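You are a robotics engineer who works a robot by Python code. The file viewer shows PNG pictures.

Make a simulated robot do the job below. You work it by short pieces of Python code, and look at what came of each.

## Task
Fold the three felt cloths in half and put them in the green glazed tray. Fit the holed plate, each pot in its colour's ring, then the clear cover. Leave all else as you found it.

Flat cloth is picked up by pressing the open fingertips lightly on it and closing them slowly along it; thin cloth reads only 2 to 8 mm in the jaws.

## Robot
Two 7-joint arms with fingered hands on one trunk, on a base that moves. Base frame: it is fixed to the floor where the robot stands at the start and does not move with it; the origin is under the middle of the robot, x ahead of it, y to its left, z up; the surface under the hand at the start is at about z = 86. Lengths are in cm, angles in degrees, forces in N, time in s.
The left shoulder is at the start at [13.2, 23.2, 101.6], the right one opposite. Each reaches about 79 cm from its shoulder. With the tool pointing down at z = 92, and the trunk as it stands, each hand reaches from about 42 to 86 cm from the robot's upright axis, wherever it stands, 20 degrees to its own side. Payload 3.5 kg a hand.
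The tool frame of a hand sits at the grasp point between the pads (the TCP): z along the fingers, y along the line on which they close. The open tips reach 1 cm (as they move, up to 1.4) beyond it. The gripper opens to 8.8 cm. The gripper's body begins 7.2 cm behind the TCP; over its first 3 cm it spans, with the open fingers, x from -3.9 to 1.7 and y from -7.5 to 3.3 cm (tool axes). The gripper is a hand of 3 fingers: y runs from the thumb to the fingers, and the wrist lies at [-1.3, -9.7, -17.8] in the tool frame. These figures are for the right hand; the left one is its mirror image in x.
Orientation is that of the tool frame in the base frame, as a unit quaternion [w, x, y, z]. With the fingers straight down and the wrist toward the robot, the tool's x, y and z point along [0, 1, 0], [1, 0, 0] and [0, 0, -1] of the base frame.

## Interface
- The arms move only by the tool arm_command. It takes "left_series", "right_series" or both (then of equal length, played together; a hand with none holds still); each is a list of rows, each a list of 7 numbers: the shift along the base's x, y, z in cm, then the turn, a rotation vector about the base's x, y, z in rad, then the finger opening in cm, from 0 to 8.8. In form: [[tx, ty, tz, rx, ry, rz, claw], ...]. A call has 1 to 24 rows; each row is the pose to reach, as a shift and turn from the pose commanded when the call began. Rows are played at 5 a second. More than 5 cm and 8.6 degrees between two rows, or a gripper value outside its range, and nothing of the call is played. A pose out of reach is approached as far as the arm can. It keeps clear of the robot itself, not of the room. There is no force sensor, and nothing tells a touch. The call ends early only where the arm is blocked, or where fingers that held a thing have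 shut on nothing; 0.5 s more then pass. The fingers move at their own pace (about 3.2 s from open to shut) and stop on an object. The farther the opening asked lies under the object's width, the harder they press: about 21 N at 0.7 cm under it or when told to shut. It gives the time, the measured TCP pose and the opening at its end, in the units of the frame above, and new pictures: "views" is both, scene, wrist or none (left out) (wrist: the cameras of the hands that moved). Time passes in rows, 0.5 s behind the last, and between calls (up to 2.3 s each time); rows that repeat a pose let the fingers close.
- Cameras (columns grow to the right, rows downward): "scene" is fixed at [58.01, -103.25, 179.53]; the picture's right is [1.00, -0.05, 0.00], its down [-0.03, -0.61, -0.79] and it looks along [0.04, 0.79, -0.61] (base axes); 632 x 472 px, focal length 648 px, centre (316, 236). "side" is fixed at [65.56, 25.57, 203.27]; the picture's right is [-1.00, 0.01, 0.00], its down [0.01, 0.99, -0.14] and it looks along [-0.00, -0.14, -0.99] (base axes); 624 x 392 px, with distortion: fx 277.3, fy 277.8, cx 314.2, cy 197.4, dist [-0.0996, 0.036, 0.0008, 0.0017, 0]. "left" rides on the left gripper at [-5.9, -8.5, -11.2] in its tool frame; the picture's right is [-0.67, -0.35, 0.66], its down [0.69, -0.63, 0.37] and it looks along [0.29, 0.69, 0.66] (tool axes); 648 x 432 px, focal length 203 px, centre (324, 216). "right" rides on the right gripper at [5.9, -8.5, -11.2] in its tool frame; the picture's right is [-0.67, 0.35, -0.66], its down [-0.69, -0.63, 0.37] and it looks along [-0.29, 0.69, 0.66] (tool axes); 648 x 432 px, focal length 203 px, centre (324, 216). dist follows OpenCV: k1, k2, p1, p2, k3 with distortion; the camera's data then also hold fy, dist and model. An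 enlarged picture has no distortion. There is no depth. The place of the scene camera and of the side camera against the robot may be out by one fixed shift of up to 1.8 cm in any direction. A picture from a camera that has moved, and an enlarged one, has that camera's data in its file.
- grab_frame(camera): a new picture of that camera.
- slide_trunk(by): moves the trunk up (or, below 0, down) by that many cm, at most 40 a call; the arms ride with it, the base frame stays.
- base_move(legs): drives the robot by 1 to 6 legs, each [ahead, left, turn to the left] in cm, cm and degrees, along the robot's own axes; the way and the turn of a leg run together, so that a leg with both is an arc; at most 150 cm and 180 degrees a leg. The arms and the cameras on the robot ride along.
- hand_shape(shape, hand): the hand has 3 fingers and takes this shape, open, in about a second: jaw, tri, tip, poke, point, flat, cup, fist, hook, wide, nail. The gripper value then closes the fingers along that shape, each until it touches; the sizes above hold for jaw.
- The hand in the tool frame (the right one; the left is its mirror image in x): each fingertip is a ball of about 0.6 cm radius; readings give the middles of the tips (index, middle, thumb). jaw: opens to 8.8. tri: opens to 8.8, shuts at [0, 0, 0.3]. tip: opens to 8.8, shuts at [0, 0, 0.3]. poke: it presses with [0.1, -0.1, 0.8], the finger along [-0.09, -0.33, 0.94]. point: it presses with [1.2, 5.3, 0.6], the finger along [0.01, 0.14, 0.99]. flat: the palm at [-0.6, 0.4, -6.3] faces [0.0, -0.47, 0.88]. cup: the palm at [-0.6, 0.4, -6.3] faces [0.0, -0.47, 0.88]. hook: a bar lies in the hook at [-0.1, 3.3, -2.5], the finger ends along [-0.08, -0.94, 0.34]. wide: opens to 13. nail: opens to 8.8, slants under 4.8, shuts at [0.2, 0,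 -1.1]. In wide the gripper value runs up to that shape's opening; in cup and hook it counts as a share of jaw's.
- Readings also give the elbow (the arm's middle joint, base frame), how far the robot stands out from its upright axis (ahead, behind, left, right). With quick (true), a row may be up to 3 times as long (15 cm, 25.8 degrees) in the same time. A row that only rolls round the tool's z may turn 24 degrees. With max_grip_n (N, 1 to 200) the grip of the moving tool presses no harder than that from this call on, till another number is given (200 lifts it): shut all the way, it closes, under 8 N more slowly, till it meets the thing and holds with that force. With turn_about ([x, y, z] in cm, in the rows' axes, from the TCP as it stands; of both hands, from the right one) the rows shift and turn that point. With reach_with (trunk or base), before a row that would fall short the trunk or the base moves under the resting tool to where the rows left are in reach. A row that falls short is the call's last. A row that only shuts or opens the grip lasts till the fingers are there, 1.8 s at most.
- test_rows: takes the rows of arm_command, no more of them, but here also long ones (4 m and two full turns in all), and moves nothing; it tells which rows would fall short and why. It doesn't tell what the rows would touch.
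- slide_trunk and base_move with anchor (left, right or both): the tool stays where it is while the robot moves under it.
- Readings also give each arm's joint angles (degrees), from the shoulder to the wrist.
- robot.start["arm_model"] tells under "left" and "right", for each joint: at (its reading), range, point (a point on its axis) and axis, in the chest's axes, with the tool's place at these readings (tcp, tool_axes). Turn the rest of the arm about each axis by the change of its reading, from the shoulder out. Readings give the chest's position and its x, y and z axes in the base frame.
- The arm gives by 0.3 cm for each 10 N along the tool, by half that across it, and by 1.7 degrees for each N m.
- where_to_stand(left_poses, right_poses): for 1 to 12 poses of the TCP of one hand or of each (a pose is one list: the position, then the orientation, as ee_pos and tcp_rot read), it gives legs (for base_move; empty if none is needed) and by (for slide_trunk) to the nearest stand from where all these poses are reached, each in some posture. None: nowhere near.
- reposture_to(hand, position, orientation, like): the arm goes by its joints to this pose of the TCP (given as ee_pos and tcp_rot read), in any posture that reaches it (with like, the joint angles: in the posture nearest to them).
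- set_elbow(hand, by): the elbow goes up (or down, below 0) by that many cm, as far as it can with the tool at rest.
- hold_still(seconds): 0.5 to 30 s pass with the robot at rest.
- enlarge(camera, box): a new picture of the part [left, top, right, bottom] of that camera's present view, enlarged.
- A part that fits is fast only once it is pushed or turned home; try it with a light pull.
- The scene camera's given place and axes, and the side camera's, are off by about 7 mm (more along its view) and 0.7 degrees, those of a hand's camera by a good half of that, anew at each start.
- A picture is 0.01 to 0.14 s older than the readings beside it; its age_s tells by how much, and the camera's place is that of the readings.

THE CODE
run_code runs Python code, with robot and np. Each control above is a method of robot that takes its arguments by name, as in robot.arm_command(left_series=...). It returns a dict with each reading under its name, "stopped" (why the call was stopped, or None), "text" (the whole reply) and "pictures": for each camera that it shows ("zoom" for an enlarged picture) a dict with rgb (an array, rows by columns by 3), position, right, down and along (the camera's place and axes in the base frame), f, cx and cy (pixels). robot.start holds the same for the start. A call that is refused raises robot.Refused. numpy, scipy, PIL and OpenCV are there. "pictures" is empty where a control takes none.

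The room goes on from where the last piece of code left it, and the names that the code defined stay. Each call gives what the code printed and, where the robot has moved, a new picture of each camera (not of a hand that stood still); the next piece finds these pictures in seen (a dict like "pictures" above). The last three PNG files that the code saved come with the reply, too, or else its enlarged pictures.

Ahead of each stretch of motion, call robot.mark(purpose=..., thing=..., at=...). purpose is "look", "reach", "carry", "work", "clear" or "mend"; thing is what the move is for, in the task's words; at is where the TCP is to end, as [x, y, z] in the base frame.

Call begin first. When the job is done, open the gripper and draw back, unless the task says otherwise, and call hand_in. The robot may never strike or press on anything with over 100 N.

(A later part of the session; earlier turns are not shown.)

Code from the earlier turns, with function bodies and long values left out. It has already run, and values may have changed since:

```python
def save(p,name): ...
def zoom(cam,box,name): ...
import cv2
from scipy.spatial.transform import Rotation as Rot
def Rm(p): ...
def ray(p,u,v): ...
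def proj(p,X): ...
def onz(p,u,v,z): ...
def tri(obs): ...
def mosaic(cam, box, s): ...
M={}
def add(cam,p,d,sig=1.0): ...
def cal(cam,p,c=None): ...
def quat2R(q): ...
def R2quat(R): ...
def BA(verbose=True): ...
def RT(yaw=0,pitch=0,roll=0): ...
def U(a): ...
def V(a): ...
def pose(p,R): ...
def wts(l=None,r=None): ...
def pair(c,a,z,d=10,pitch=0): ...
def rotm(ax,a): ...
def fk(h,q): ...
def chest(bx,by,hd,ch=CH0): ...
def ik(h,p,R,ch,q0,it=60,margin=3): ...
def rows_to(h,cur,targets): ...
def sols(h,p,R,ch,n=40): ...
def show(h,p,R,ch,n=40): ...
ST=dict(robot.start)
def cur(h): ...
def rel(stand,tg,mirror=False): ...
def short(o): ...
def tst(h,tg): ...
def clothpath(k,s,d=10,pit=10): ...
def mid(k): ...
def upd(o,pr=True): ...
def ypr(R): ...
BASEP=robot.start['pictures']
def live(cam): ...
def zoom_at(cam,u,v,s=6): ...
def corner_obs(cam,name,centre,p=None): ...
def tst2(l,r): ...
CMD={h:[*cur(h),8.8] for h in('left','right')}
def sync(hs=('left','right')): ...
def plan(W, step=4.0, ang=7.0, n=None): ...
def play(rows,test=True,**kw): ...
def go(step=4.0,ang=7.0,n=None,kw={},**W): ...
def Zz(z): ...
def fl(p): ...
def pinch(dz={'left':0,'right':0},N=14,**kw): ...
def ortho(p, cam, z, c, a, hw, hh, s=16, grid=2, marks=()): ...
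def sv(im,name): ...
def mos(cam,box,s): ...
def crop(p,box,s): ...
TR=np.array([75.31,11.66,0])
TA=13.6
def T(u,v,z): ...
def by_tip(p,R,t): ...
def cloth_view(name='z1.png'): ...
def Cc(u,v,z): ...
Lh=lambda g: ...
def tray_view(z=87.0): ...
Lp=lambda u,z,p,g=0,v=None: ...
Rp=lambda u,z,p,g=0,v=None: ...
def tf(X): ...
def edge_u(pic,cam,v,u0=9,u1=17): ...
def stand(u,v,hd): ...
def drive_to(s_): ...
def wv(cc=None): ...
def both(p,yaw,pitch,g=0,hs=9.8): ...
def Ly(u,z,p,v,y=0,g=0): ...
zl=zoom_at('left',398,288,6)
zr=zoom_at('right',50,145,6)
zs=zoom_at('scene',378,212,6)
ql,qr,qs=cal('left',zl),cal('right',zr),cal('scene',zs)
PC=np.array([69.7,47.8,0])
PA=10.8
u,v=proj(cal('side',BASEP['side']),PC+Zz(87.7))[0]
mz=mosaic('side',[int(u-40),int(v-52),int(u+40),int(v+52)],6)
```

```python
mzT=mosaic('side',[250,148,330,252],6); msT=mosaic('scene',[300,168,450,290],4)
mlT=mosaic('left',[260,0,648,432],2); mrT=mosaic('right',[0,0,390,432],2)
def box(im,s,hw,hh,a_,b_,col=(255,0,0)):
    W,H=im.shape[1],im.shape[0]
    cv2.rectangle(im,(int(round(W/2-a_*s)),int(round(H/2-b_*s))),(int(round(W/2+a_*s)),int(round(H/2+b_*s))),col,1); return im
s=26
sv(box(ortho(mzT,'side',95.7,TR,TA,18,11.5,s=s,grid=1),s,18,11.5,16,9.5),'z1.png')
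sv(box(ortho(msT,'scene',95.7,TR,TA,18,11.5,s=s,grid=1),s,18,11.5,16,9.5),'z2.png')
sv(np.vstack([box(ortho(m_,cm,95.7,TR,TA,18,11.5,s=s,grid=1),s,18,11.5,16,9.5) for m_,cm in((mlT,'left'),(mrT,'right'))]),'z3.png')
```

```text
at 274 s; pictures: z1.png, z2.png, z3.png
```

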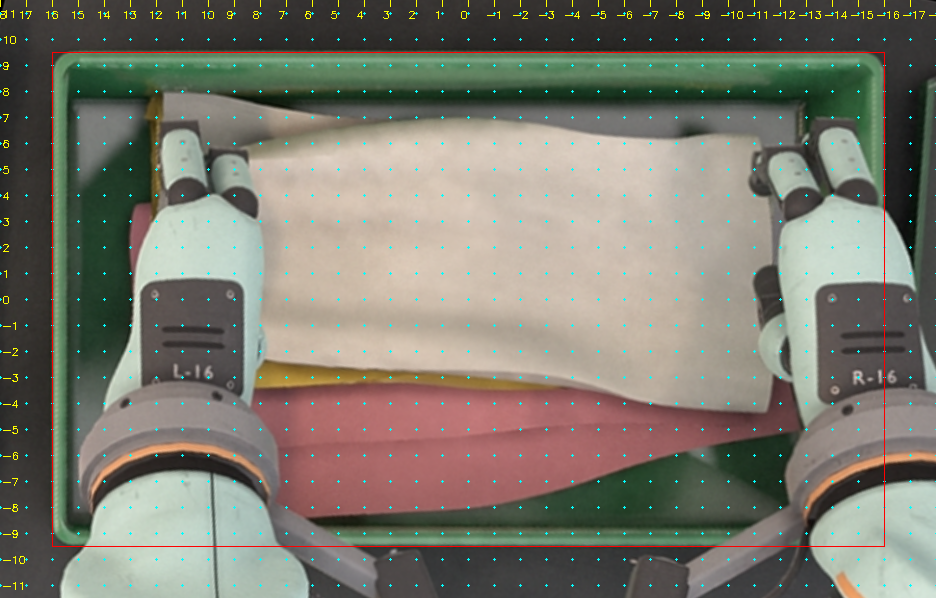

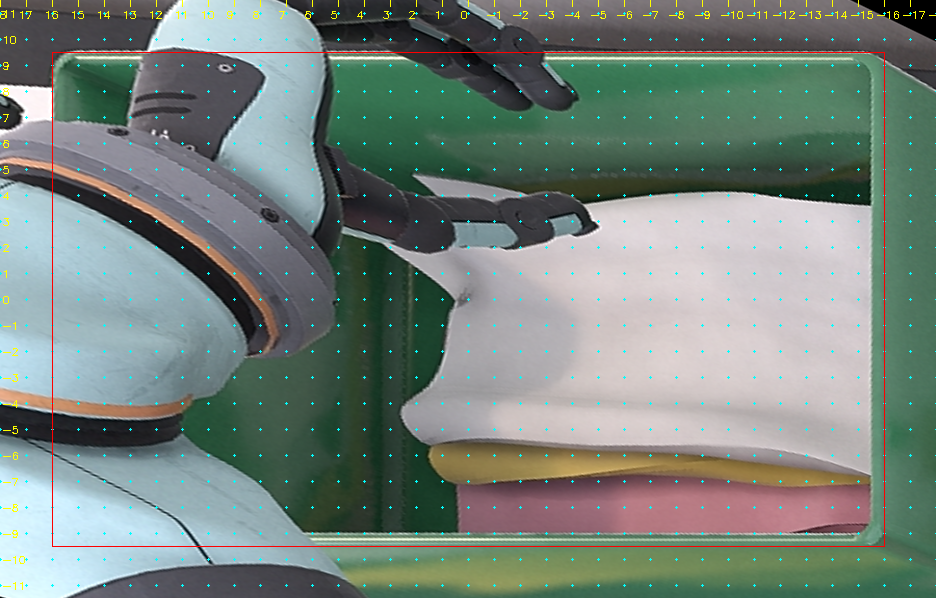

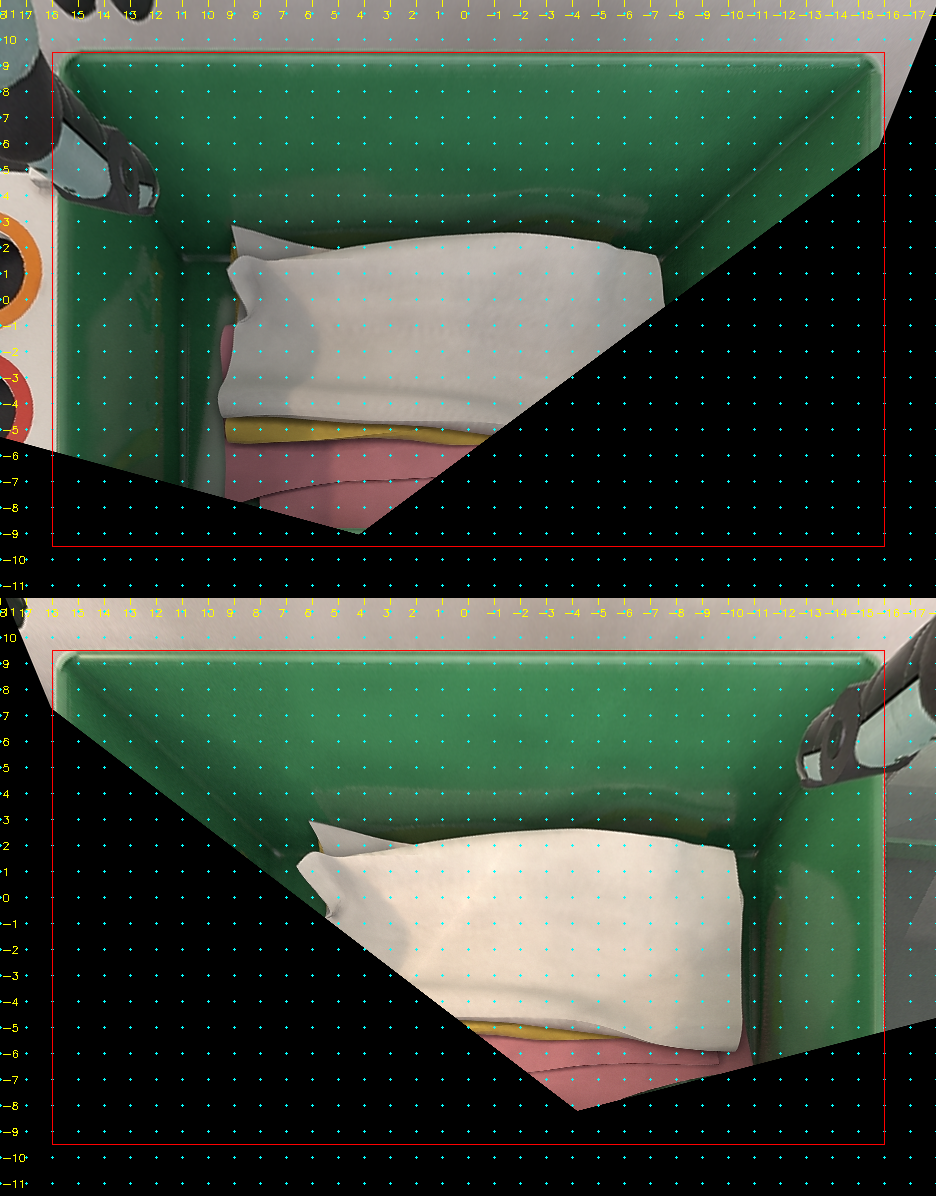

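```python
def rings(pic,cam,z,c0,a0,s=24):
    # centres of the six colour rings in the plane z, by circle fits on their outer and inner edges
    im=ortho(pic,cam,z,c0,a0,19,12,s=s,grid=0); hsv=cv2.cvtColor(im,cv2.COLOR_RGB2HSV).astype(float); sat=cv2.GaussianBlur(hsv[...,1]*(hsv[...,2]>70),(0,0),0.8)
    H,W=sat.shape; out={}
    for i,u0 in enumerate((-4.2,4.2)):
        for j,v0 in enumerate((-9.45,0,9.45)):
            cu,cv_=u0,v0; ok=False
            for it in range(4):
                pts=[]
                for th in np.radians(np.arange(0,360,5)):
                    r=np.arange(2.9,4.3,0.02); x=W/2-(cv_+r*np.sin(th))*s-.5; y=H/2-(cu+r*np.cos(th))*s-.5
                    p=cv2.remap(sat.astype(np.float32),x[None].astype(np.float32),y[None].astype(np.float32),cv2.INTER_LINEAR)[0]
                    val=cv2.remap(hsv[...,2].astype(np.float32),x[None].astype(np.float32),y[None].astype(np.float32),cv2.INTER_LINEAR)[0]
                    hi=p.max(); k0=p.argmax()
                    if hi<105 or p[-5:].mean()>60 or val[-5:].mean()<150: continue
                    lo=p[-5:].mean(); k=k0+np.argmax(p[k0:]<(hi+lo)/2); pts.append((cu+r[k]*np.cos(th),cv_+r[k]*np.sin(th)))
                pts=np.array(pts)
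                if len(pts)<30: ok=False; break
                for _ in range(3):
                    A=np.c_[2*pts,np.ones(len(pts))]; x=np.linalg.lstsq(A,(pts**2).sum(1),rcond=None)[0]; R_=np.sqrt(x[2]+x[0]**2+x[1]**2)
                    e=np.abs(np.linalg.norm(pts-x[:2],axis=1)-R_); pts=pts[e<max(0.06,2.5*np.median(e))]
                cu,cv_=x[:2]; ok=True
            if ok: out[(u0,v0)]=(cu,cv_,R_,len(pts))
    if len(out)<2: return out,None
    A=np.array(list(out)); B=np.array([v[:2] for v in out.values()]); Am,Bm=A.mean(0),B.mean(0)
    zc=((B-Bm)@[1,1j])@np.conj((A-Am)@[1,1j])/(np.abs((A-Am)@[1,1j])**2).sum(); t=Bm@[1,1j]-zc*(Am@[1,1j])
    C=np.r_[c0[:2],0]+t.real*U(a0)+t.imag*V(a0)
    print(cam,'n',len(out),'centre',C[:2].round(2),'rel',round(t.real,2),round(t.imag,2),'yaw',round(a0+np.degrees(np.angle(zc)),2),'scale',round(abs(zc),4),'R',np.mean([v[2] for v in out.values()]).round(3))
    return out,(C,a0+np.degrees(np.angle(zc)),abs(zc))
o_,r_=rings(mz,'side',87.7,PC,PA); print({k:np.round(v,2).tolist() for k,v in o_.items()})
rings(M['L2'],'left',87.7,PC,PA); rings(M['R2'],'right',87.7,PC,PA)
PC,PA=r_[0],r_[1]
robot.mark(purpose="reach",thing="holed plate",at=[float(x) for x in PC+Zz(87.4)])
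o=go(left=[(T(1.5,21,100.5),RT(12.5,10),4.0),(PC+Zz(95.5)-1.5*V(PA),RT(PA,2),5.4),(PC+Zz(90.3),RT(PA,0),5.4)],n=[4,5,3])
mlP=mosaic('left',[170,90,520,432],3); rings(mlP,'left',87.7,PC,PA); save(mlP,'z1.png')
```

```text
side n 6 centre [69.94 47.95] rel 0.27 0.1 yaw 10.12 scale 1.0037 R 3.663
{(-4.2, -9.45): [-4.05, -9.34, 3.67, 72.0], (-4.2, 0): [-3.93, 0.15, 3.64, 72.0], (-4.2, 9.45): [-3.82, 9.65, 3.68, 72.0], (4.2, -9.45): [4.36, -9.45, 3.68, 72.0], (4.2, 0): [4.47, 0.05, 3.64, 72.0], (4.2, 9.45): [4.58, 9.54, 3.67, 72.0]}
left n 6 centre [70.   47.94] rel 0.32 0.08 yaw 10.6 scale 1.0063 R 3.68
right n 6 centre [70.11 48.06] rel 0.45 0.18 yaw 10.67 scale 1.0186 R 3.721
t 277.9 stopped None base [0.75, 14.94, 8.7] chest [8.04, 15.72, 100.86]
  left [69.98, 48.03, 90.25] ypr [9.9 0.3 0.1] g 5.29 elbow [33.9, 58.5, 101.4] q [95.3, 55.4, -52.6, 73.4, 87.5, -89.7, 65.4]
  right [79.85, 2.12, 101.98] ypr [13.4 17.9 -0.2] g 2.45 elbow [43.7, -19.7, 108.1] q [108.9, 65.0, -64.8, 74.3, 86.8, -69.2, 54.5]
   ["left joints allow a turn about the tool's z of: [70.0, -80.0]"]
    left rows 12 cmd [69.94 47.95 90.3 ] err [ 0.04  0.08 -0.05] tips [[-0.49, 3.28, 0.39], [0.89, 3.34, 0.38], [-0.06, -3.3, 0.19]]
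left n 6 centre [70.14 47.98] rel 0.2 0.0 yaw 10.01 scale 1.0108 R 3.706
at 278 s; pictures: scene, left, side, z1.png
```

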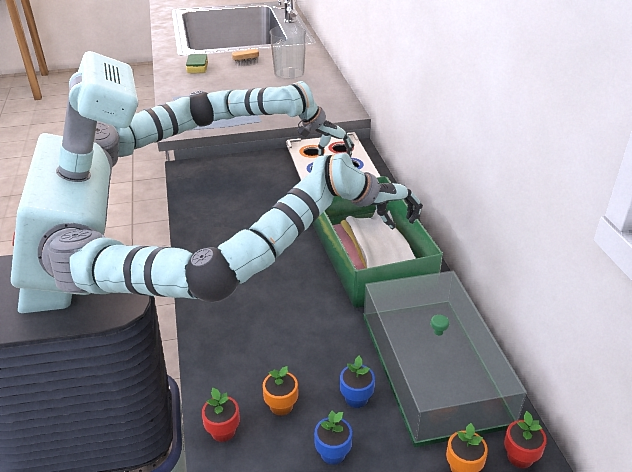

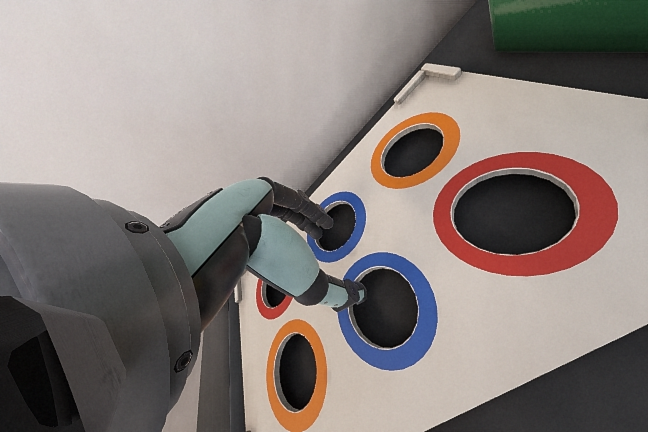

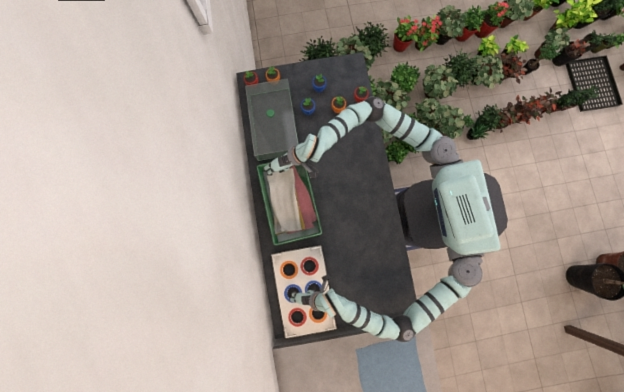

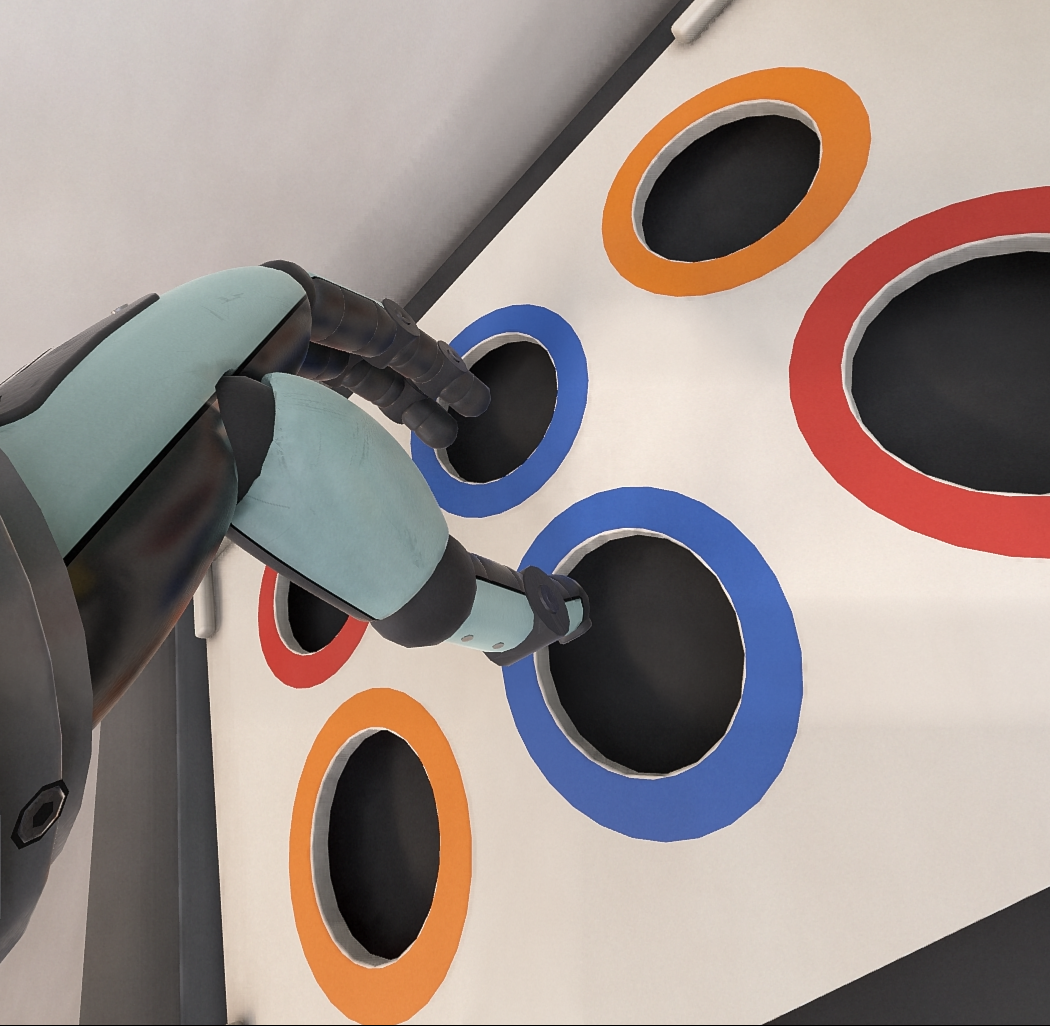

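```python
PG=np.array([70.02,47.85,0])
robot.mark(purpose="reach",thing="holed plate",at=[float(x) for x in PG+Zz(87.5)])
o=go(left=[(PG+Zz(87.5),RT(10.2,0),5.0),(PG+Zz(87.5),RT(10.2,0),3.2),(PG+Zz(87.5),RT(10.2,0),2.0)],n=[3,3,3],kw=dict(max_grip_n=200))
if o and not o['stopped']:
    robot.mark(purpose="carry",thing="holed plate",at=[float(x) for x in PG+Zz(99.3)])
    o=go(left=[(PG+Zz(89.5),RT(10.2,0),2.0),(PG+np.array([-0.5,-1.0,99.3]),RT(11.5,0),2.0)],n=[3,5])
mlP=mosaic('left',[150,40,648,432],2.2); save(mlP,'z1.png'); save(mosaic('scene',[270,80,420,200],4),'z2.png')
```

```text
t 281.9 stopped None base [0.75, 14.93, 8.7] chest [8.09, 15.74, 100.85]
  left [70.06, 47.94, 87.4] ypr [9.9 0.2 0.1] g 2.2 elbow [33.8, 58.6, 100.0] q [92.4, 54.9, -53.0, 74.3, 84.6, -86.7, 65.5]
  right [79.87, 2.14, 101.96] ypr [13.3 17.7 -0.2] g 2.45 elbow [43.7, -19.7, 108.2] q [109.0, 65.1, -64.7, 74.4, 86.9, -69.2, 54.5]
   ["left joints allow a turn about the tool's z of: [70.0, -80.0]"]
    left rows 9 cmd [70.02 47.85 87.5 ] err [ 0.04  0.09 -0.1 ] tips [[-0.57, 1.74, 0.33], [0.88, 1.67, 0.25], [0.07, -1.59, 0.17]]
t 284.8 stopped None base [0.75, 14.93, 8.7] chest [8.1, 15.74, 100.85]
  left [69.56, 46.93, 99.27] ypr [11.4 -0.   0. ] g 2.02 elbow [34.9, 56.5, 106.0] q [105.8, 53.9, -51.2, 68.2, 95.6, -102.0, 68.6]
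  right [79.88, 2.13, 101.96] ypr [13.3 17.7 -0.2] g 2.45 elbow [43.7, -19.7, 108.2] q [109.0, 65.1, -64.8, 74.4, 86.9, -69.2, 54.5]
   ["left joints allow a turn about the tool's z of: [60.0, -70.0]"]
    left rows 8 cmd [69.52 46.85 99.3 ] err [ 0.04  0.08 -0.03] tips [[-0.49, 1.61, 0.41], [0.83, 1.46, 0.28], [0.04, -1.73, 0.19]]
at 285 s; pictures: scene, left, side, z1.png, z2.png
```

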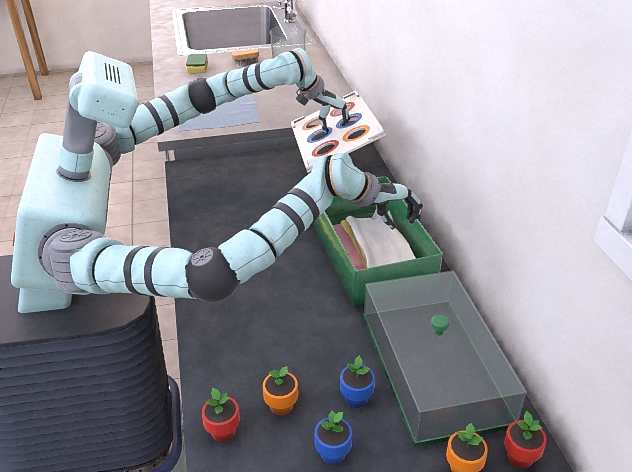

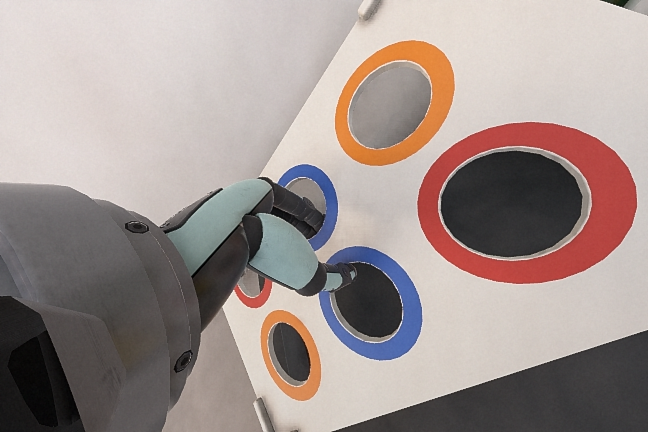

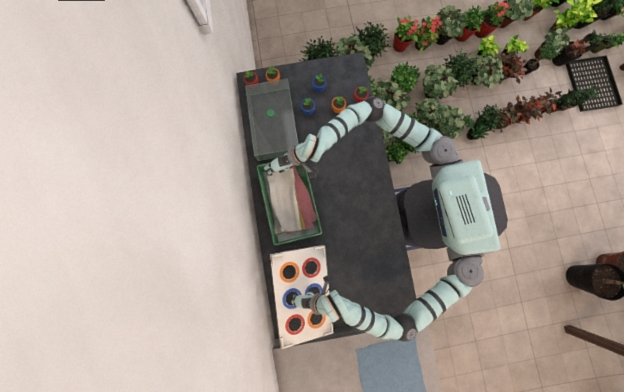

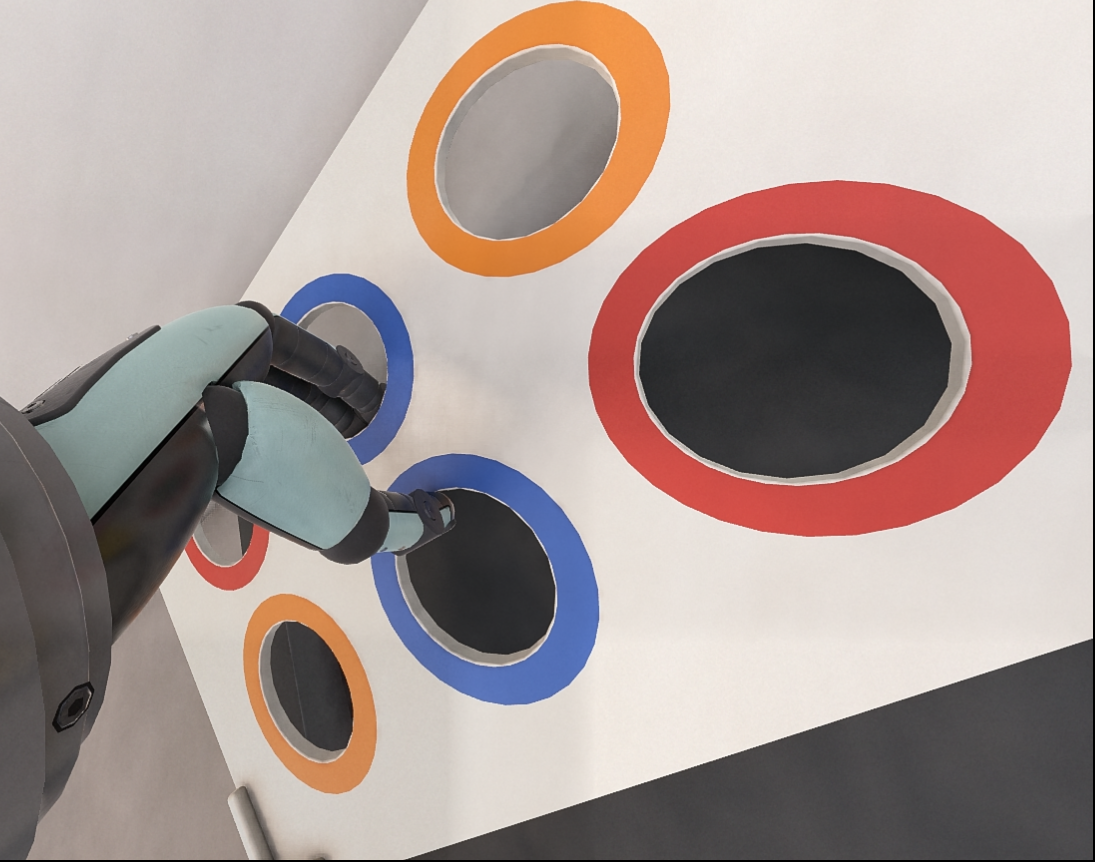

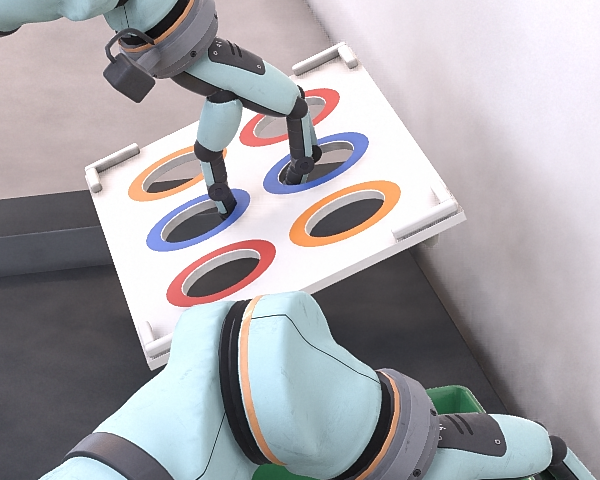

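```python
from scipy.optimize import least_squares
RING={(-4.2,-9.47):'r',(-4.2,0):'b',(-4.2,9.47):'o',(4.2,-9.47):'o',(4.2,0):'b',(4.2,9.47):'r'}
def plate_fit(pics,x0,its=5,dbg=None):
    # x = centre of top face, yaw, pitch (far side up), roll; fit to outer edges of the rings
    x=np.array(x0,float)
    def Rp_(x): return (Rot.from_euler('z',x[3],degrees=True)*Rot.from_euler('y',-x[4],degrees=True)*Rot.from_euler('x',x[5],degrees=True)).as_matrix()
    pre=[]
    for cam,p in pics:
        hsv=cv2.cvtColor(np.asarray(p['rgb']).astype(np.uint8),cv2.COLOR_RGB2HSV).astype(np.float32); pre.append((cal(cam,p),hsv[...,1]*(hsv[...,2]>70),hsv[...,2]))
    for it in range(its):
        obs=[]; R=Rp_(x); w=0.9 if it<2 else 0.45
        for ci,(q,sat,val) in enumerate(pre):
            for (u0,v0) in RING:
                for th in np.radians(np.arange(0,360,6)):
                    r=np.arange(3.66-w,3.66+w,0.015); Pp=np.c_[u0+r*np.cos(th),v0+r*np.sin(th),0*r]@R.T+x[:3]
                    px=proj(q,Pp).astype(np.float32)-.5
                    if px.min()<1 or px[:,0].max()>sat.shape[1]-2 or px[:,1].max()>sat.shape[0]-2: continue
                    s_=cv2.remap(sat,px[None,:,0],px[None,:,1],cv2.INTER_LINEAR)[0]; v_=cv2.remap(val,px[None,:,0],px[None,:,1],cv2.INTER_LINEAR)[0]
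                    k0=s_.argmax(); hi=s_[k0]; lo=s_[-4:].mean()
                    if hi<110 or lo>45 or v_[-4:].mean()<140: continue
                    k=k0+np.argmax(s_[k0:]<(hi+lo)/2); obs.append((ci,u0,v0,*(px[k]+.5)))
        obs=np.array(obs)
        def res(x):
            R=Rp_(x); out=[]
            for ci,(q,_,_) in enumerate(pre):
                o=obs[obs[:,0]==ci]
                if not len(o): continue
                d=((o[:,3]-q['cx'])/q['f'])[:,None]*q['right']+((o[:,4]-q['cy'])/q['f'])[:,None]*q['down']+np.array(q['along'])
                o0=R.T@(q['position']-x[:3]); d=d@R; Pp=o0+d*(-o0[2]/d[:,2])[:,None]
                out.append(np.hypot(Pp[:,0]-o[:,1],Pp[:,1]-o[:,2])-3.66)
            return np.concatenate(out)
        r_=least_squares(res,x,loss='soft_l1',f_scale=0.03); x=r_.x
    print([c_ for c_,_ in pics],'pose',x.round(2),'n',len(obs),'med',np.median(np.abs(r_.fun)).round(3))
    return x,Rp_(x)
msP=mosaic('scene',[280,85,400,185],5); u,v=proj(cal('side',BASEP['side']),PG+Zz(99))[0]; mzP=mosaic('side',[int(u-40),int(v-56),int(u+40),int(v+56)],6)
ql=cal('left',mlP); 
obj=np.array([[-4.2,-9.47,0],[-4.2,0,0],[-4.2,9.47,0],[4.2,-9.47,0],[4.2,0,0]]); img=np.array([[790,358],[478,575],[308,692],[530,140],[343,368]],float)
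def r0(x):
    R=(Rot.from_euler('z',x[3],degrees=True)*Rot.from_euler('y',-x[4],degrees=True)*Rot.from_euler('x',x[5],degrees=True)).as_matrix(); return (proj(ql,obj@R.T+x[:3])-img).ravel()
x0=least_squares(r0,[69.5,47,99.8,11,20,0]).x; print(x0.round(1))
xp,Rpl=plate_fit([('left',mlP)],x0); plate_fit([('scene',msP),('side',mzP)],xp)
p,R=cur('left')
for t in ST['left_fingertips']: print('tip in plate frame',(Rpl.T@(p+R@np.array(t)-xp[:3])).round(2))
save(zoom_at('left',325,245,4),'z1.png'); save(zoom_at('scene',337,126,6),'z2.png')
```

```text
[69.6 46.7 99.6  8.6 21.3 -7.8]
['left'] pose [69.65 47.04 99.75  8.8  22.25 -8.2 ] n 273 med 0.015
['scene', 'side'] pose [69.52 47.09 99.81  8.7  22.5  -8.27] n 568 med 0.014
tip in plate frame [ 1.08 -0.31 -1.46]
tip in plate frame [ 0.93  0.96 -1.07]
tip in plate frame [-1.95 -0.15  0.06]
at 285 s; pictures: z1.png, z2.png
```

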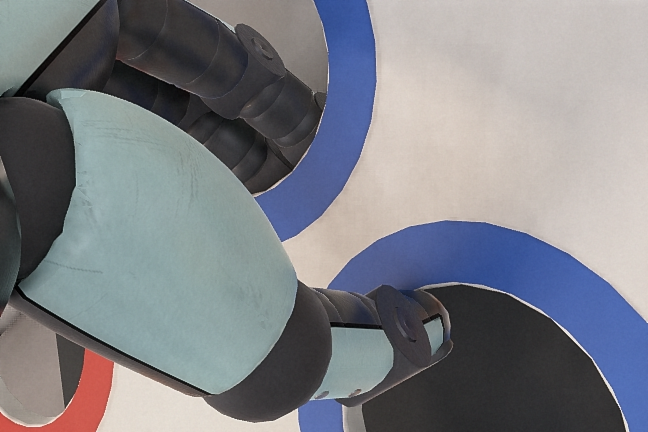

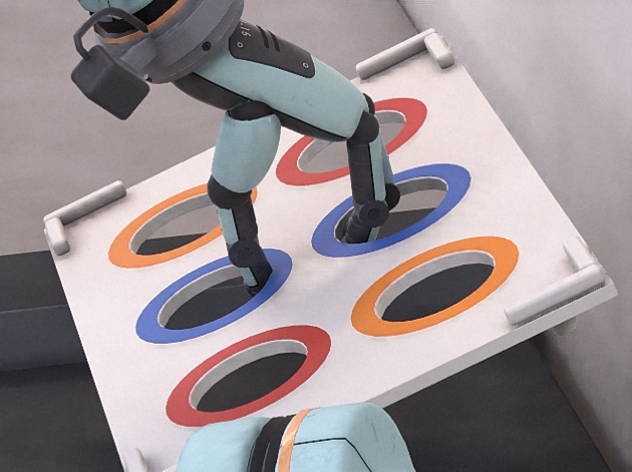

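```python
PG=np.array([69.6,47.3,0])
robot.mark(purpose="mend",thing="holed plate",at=[float(x) for x in PG+Zz(87.85)])
o=go(left=[(PG+Zz(92.5),RT(12,-9,7),2.0),(PG+Zz(89.0),RT(12,-10,8),2.0),(PG+Zz(87.7),RT(11,-3,3),2.9),(PG+Zz(87.85),RT(10.5,0,0),4.2)],n=[4,4,4,3])
mlP=mosaic('left',[150,40,648,432],2.2); save(mlP,'z1.png')
xp,Rpl=plate_fit([('left',mlP)],[69.6,47.3,87.8,10.3,0,0],its=6)
p,R=cur('left')
for t in ST['left_fingertips']: print('tip in plate frame',(Rpl.T@(p+R@np.array(t)-xp[:3])).round(2))
```

```text
t 288.3 stopped None base [0.74, 14.93, 8.7] chest [7.7, 15.57, 100.96]
  left [69.65, 47.23, 88.67] ypr [10.5  1.1  0.1] g 4.86 elbow [33.8, 58.5, 100.5] q [93.4, 55.1, -53.6, 75.5, 84.7, -87.7, 67.9]
  right [79.77, 2.0, 101.95] ypr [13.4 17.9 -0.1] g 2.45 elbow [43.81, -19.5, 108.1] q [108.7, 64.5, -64.9, 73.5, 86.7, -68.8, 54.0]
   ["left joints allow a turn about the tool's z of: [70.0, -80.0]"]
    left rows 15 cmd [69.6  47.3  87.85] err [ 0.05 -0.07  0.82] tips [[-0.65, 4.23, 0.32], [0.87, 2.75, 0.05], [-0.02, -2.77, 0.34]]
['left'] pose [71.14 47.53 87.82  7.46 -0.28  0.03] n 299 med 0.015
tip in plate frame [ 2.74 -0.53  0.62]
tip in plate frame [1.17 0.91 0.86]
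tip in plate frame [-4.28 -0.28  0.44]
at 289 s; pictures: scene, left, side, z1.png
```

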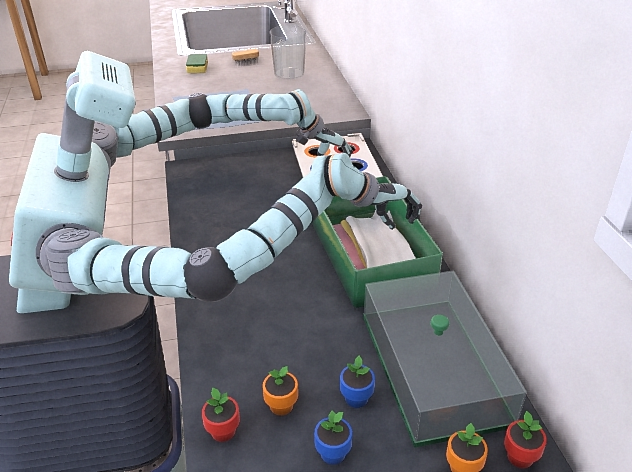

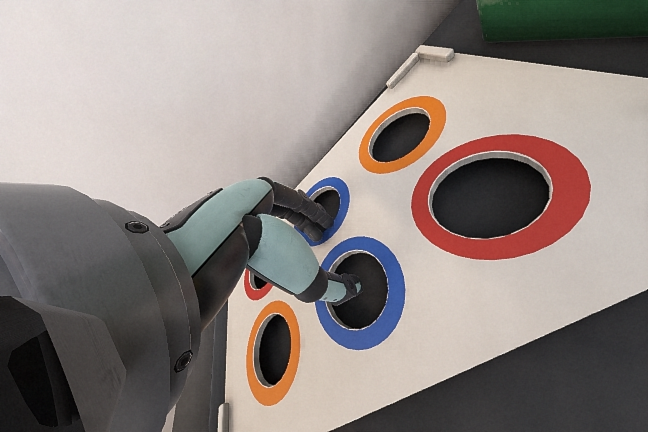

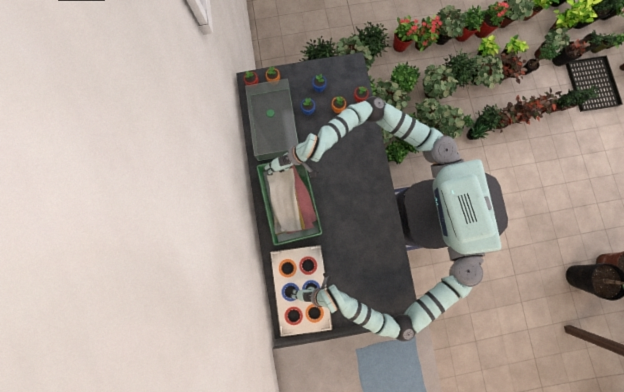

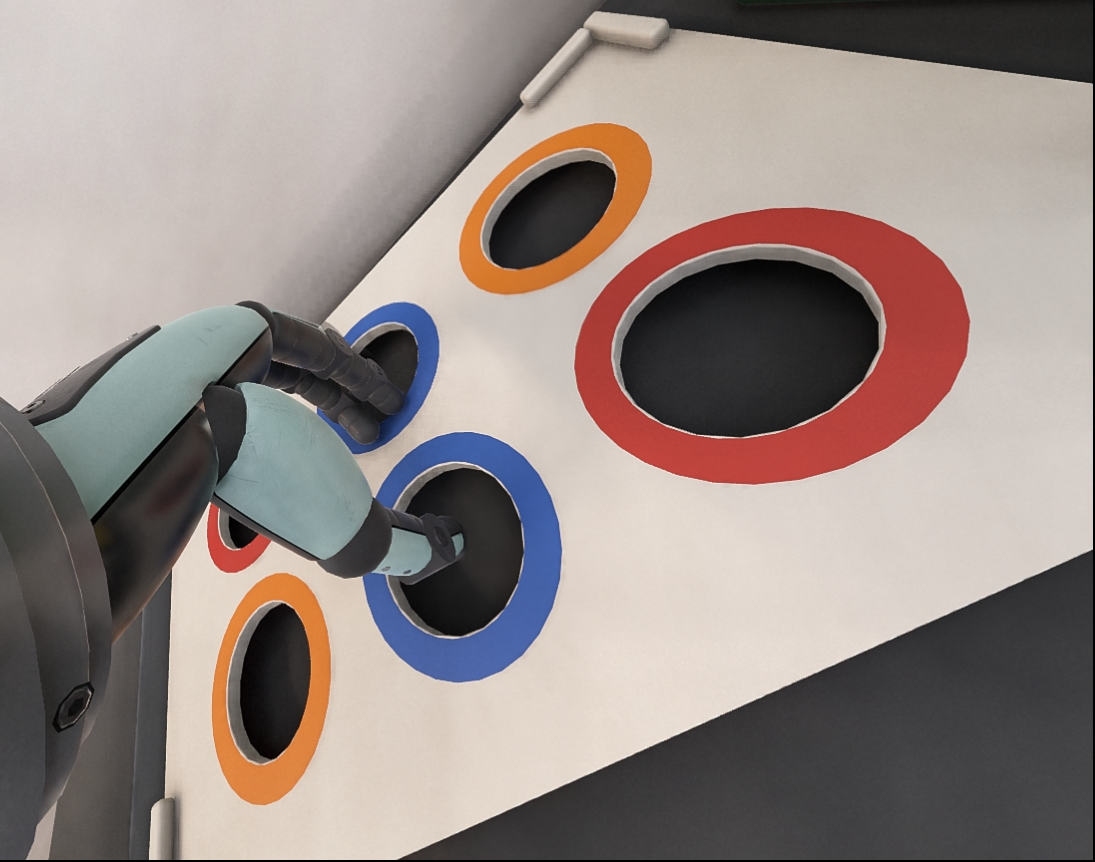

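```python
PA=xp[3]; PG=np.r_[xp[:2],0]-0.1*V(PA)-np.array([0.06,0.06,0])
robot.mark(purpose="mend",thing="holed plate",at=[float(x) for x in PG+Zz(87.85)])
o=go(left=[(CMD['left'][0]*[1,1,0]+Zz(89.3)+0.2*U(PA),RT(10,1),4.6),(PG+Zz(89.2),RT(PA,2.5),4.6),(PG+Zz(87.85),RT(PA,2.5),4.4)],n=[2,2,3])
mlP=mosaic('left',[150,40,648,432],2.2)
xp,Rpl=plate_fit([('left',mlP)],xp,its=4)
def tips_in(xp,Rpl,h='left'):
    p,R=cur(h); print('tips in plate frame',[(Rpl.T@(p+R@np.array(t)-xp[:3])).round(2).tolist() for t in ST[h+'_fingertips']])
tips_in(xp,Rpl)
save(zoom_at('left',325,245,4),'z1.png')
```

```text
t 291.1 stopped None base [0.75, 14.93, 8.7] chest [8.01, 15.71, 100.94]
  left [71.21, 47.44, 87.73] ypr [7.5 2.3 0. ] g 4.46 elbow [34.1, 58.1, 99.9] q [92.5, 53.5, -52.7, 72.3, 82.6, -83.1, 61.6]
  right [79.84, 2.12, 102.01] ypr [13.4 17.9 -0.2] g 2.45 elbow [43.6, -19.7, 108.2] q [108.8, 65.0, -64.8, 74.3, 86.8, -69.1, 54.5]
   ["left joints allow a turn about the tool's z of: [60.0, -80.0]"]
    left rows 7 cmd [71.1  47.38 87.85] err [ 0.11  0.06 -0.12] tips [[-0.56, 2.77, 0.32], [0.85, 2.81, 0.34], [0.0, -2.84, 0.38]]
['left'] pose [71.08 47.53 87.82  7.43 -0.18  0.06] n 270 med 0.015
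tips in plate frame [[2.9, -0.66, -0.29], [2.94, 0.75, -0.31], [-2.71, -0.11, -0.59]]
at 291 s; pictures: scene, left, side, z1.png
```

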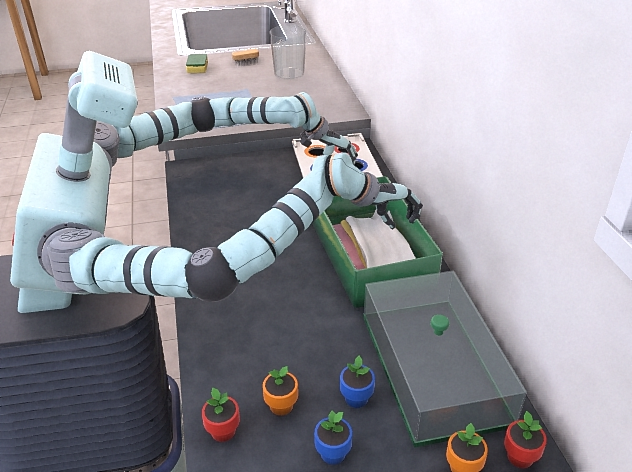

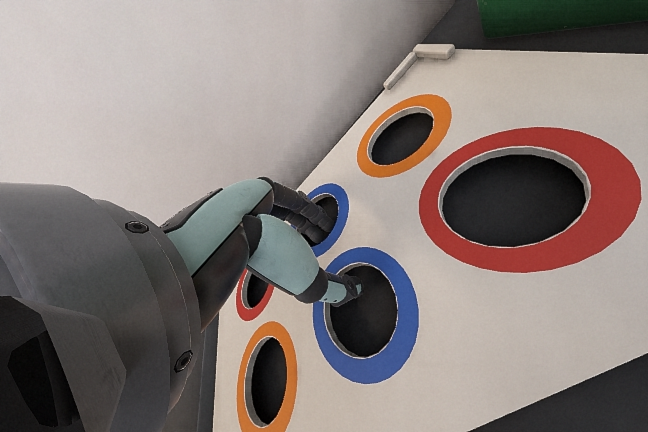

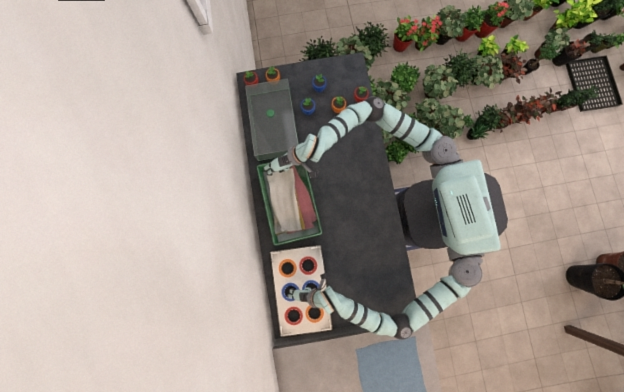

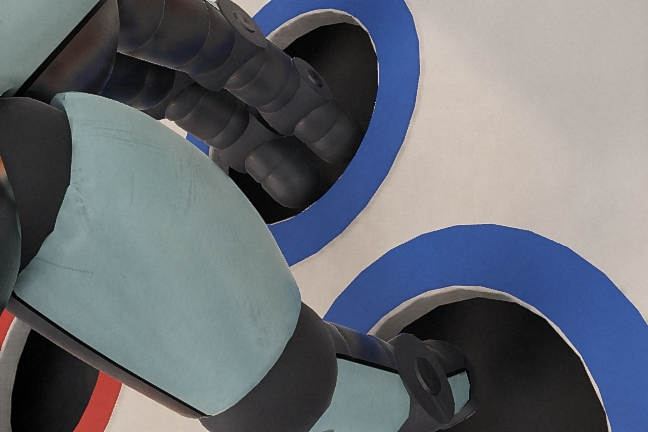

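```python
robot.mark(purpose="reach",thing="holed plate",at=[float(x) for x in PG+Zz(87.9)])
o=go(left=[(PG+Zz(87.92)-0.05*U(PA),RT(PA,2),0.0),(PG+Zz(87.92)-0.05*U(PA),RT(PA,2),0.0)],n=[2,5],kw=dict(max_grip_n=7))
mlP=mosaic('left',[150,40,648,432],2.2)
xp,Rpl=plate_fit([('left',mlP)],xp,its=5); tips_in(xp,Rpl)
save(zoom_at('left',325,245,4),'z1.png')
```

```text
t 292.6 stopped None base [0.75, 14.93, 8.7] chest [8.02, 15.72, 100.94]
  left [71.17, 47.48, 87.76] ypr [7.5 2.3 0. ] g 2.7 elbow [34.1, 58.1, 99.9] q [92.4, 53.7, -52.6, 72.5, 82.6, -83.2, 61.6]
  right [79.85, 2.11, 101.99] ypr [13.4 17.9 -0.2] g 2.45 elbow [43.6, -19.7, 108.2] q [108.8, 65.0, -64.8, 74.3, 86.8, -69.1, 54.5]
   ["left joints allow a turn about the tool's z of: [60.0, -80.0]"]
    left rows 7 cmd [71.05 47.37 87.92] err [ 0.12  0.11 -0.16] tips [[-0.48, 1.9, 0.41], [0.9, 1.99, 0.38], [0.0, -2.11, 0.23]]
['left'] pose [71.08 47.53 87.83  7.43 -0.18  0.06] n 272 med 0.015
tips in plate frame [[2.0, -0.54, -0.4], [2.08, 0.84, -0.36], [-2.02, -0.07, -0.39]]
at 293 s; pictures: scene, left, side, z1.png
```

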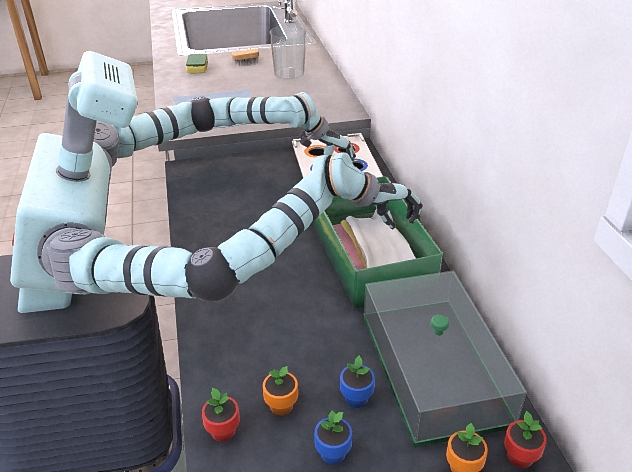

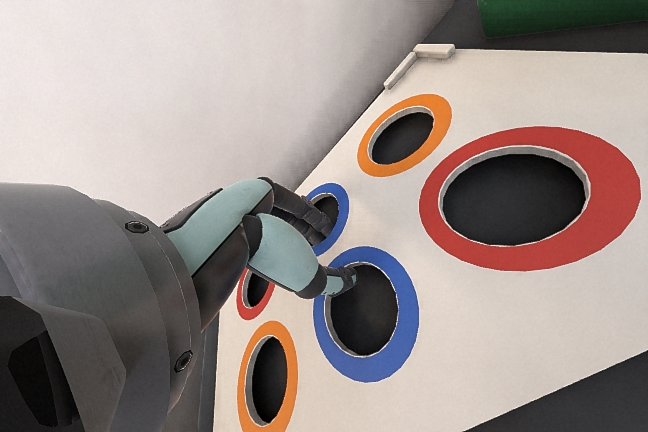

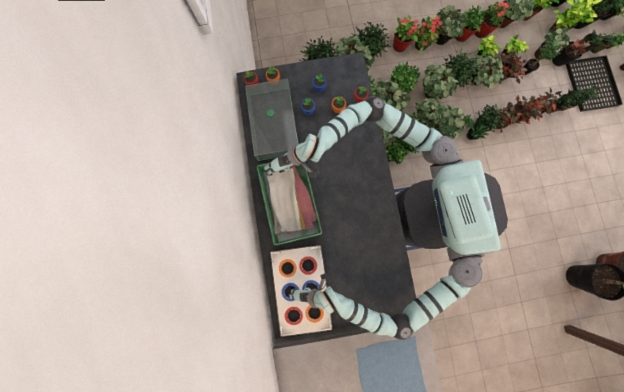

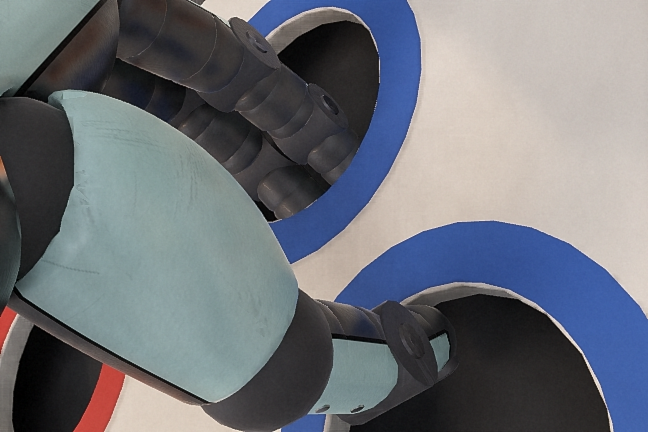

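```python
robot.mark(purpose="carry",thing="holed plate",at=[float(x) for x in PG+Zz(90)])
p0=CMD['left'][0].copy()
o=go(left=[(p0+Zz(2.0),RT(PA,2),0.0)],n=[5])
mlP=mosaic('left',[150,40,648,432],2.2)
xp,Rpl=plate_fit([('left',mlP)],xp+[0,0,2,0,0,0],its=6); tips_in(xp,Rpl)
save(zoom_at('left',325,245,4),'z1.png')
```

```text
t 294.1 stopped None base [0.75, 14.93, 8.7] chest [8.05, 15.74, 100.94]
  left [71.15, 47.46, 89.76] ypr [7.5 2.3 0. ] g 2.59 elbow [34.2, 58.0, 100.8] q [94.4, 53.9, -52.0, 72.0, 84.6, -85.6, 61.7]
  right [79.87, 2.13, 101.98] ypr [13.3 17.7 -0.2] g 2.45 elbow [43.6, -19.7, 108.2] q [108.8, 65.0, -64.8, 74.4, 86.8, -69.1, 54.5]
   ["left joints allow a turn about the tool's z of: [60.0, -80.0]"]
    left rows 5 cmd [71.05 47.37 89.92] err [ 0.1   0.09 -0.16] tips [[-0.48, 1.9, 0.41], [0.9, 1.99, 0.38], [-0.02, -2.12, 0.24]]
['left'] pose [71.04 47.52 89.76  8.93 -0.3   0.55] n 273 med 0.015
tips in plate frame [[2.0, -0.6, -0.31], [2.12, 0.78, -0.29], [-2.01, -0.04, -0.33]]
at 294 s; pictures: scene, left, side, z1.png
```

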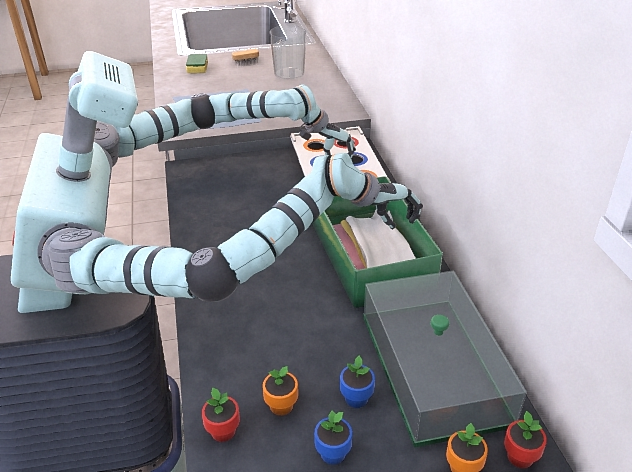

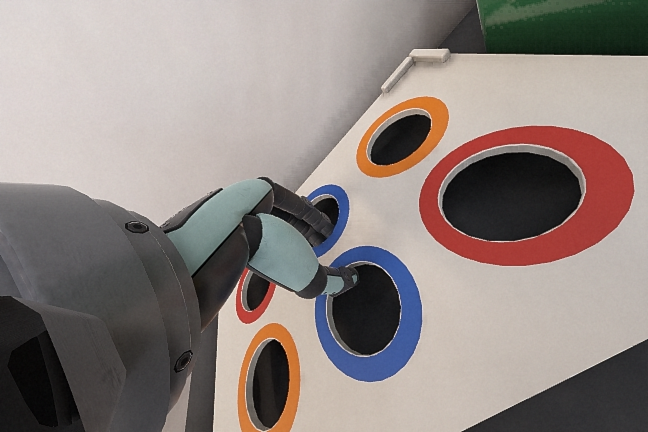

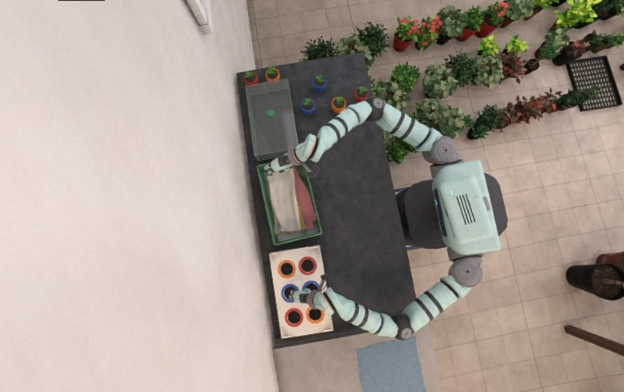

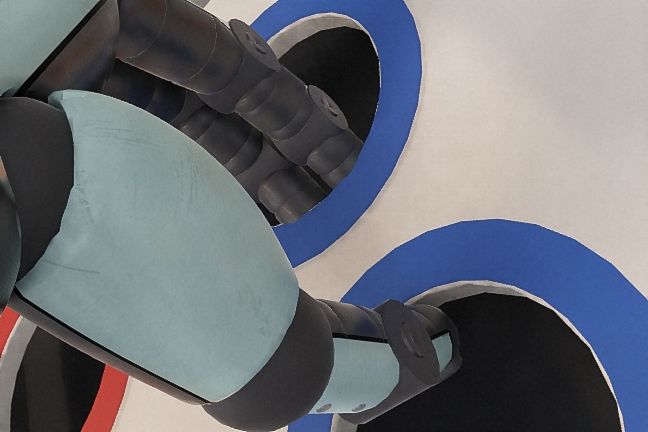

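```python
for k in range(3):
    mlP=mosaic('left',[150,40,648,432],2.2); o=robot.grab_frame(camera='left'); 
    xp,Rpl=plate_fit([('left',mlP)],xp,its=3); tips_in(xp,Rpl); print(o.get('clock'))
S1=stand(6.5,0.3,10); print(S1)
print(tst('left',rel(S1,[(T(-1,22,99.5),RT(10,2),0),(T(0,0,99.5),RT(12,2),0),(T(0,0,96.3),RT(12,2),0),(T(0,0,103),RT(12,5),4)])))
print(ST['stands out'])
```

```text
['left'] pose [71.04 47.52 89.76  8.93 -0.3   0.56] n 273 med 0.015
tips in plate frame [[2.0, -0.6, -0.31], [2.12, 0.78, -0.29], [-2.01, -0.04, -0.33]]
None
['left'] pose [71.04 47.52 89.76  8.93 -0.29  0.55] n 273 med 0.015
tips in plate frame [[2.0, -0.6, -0.31], [2.12, 0.78, -0.29], [-2.01, -0.04, -0.33]]
None
['left'] pose [71.04 47.52 89.75  8.93 -0.3   0.55] n 272 med 0.015
tips in plate frame [[2.0, -0.6, -0.31], [2.12, 0.78, -0.29], [-2.01, -0.04, -0.33]]
None
(np.float64(6.359665204560864), np.float64(1.3764659406966178), 10)
every row is in reach
[80.0, 25.0, 45.0, 47.0]
at 294 s; pictures: scene, side, 874_zoom.png, 875_zoom.png, 876_zoom.png
```

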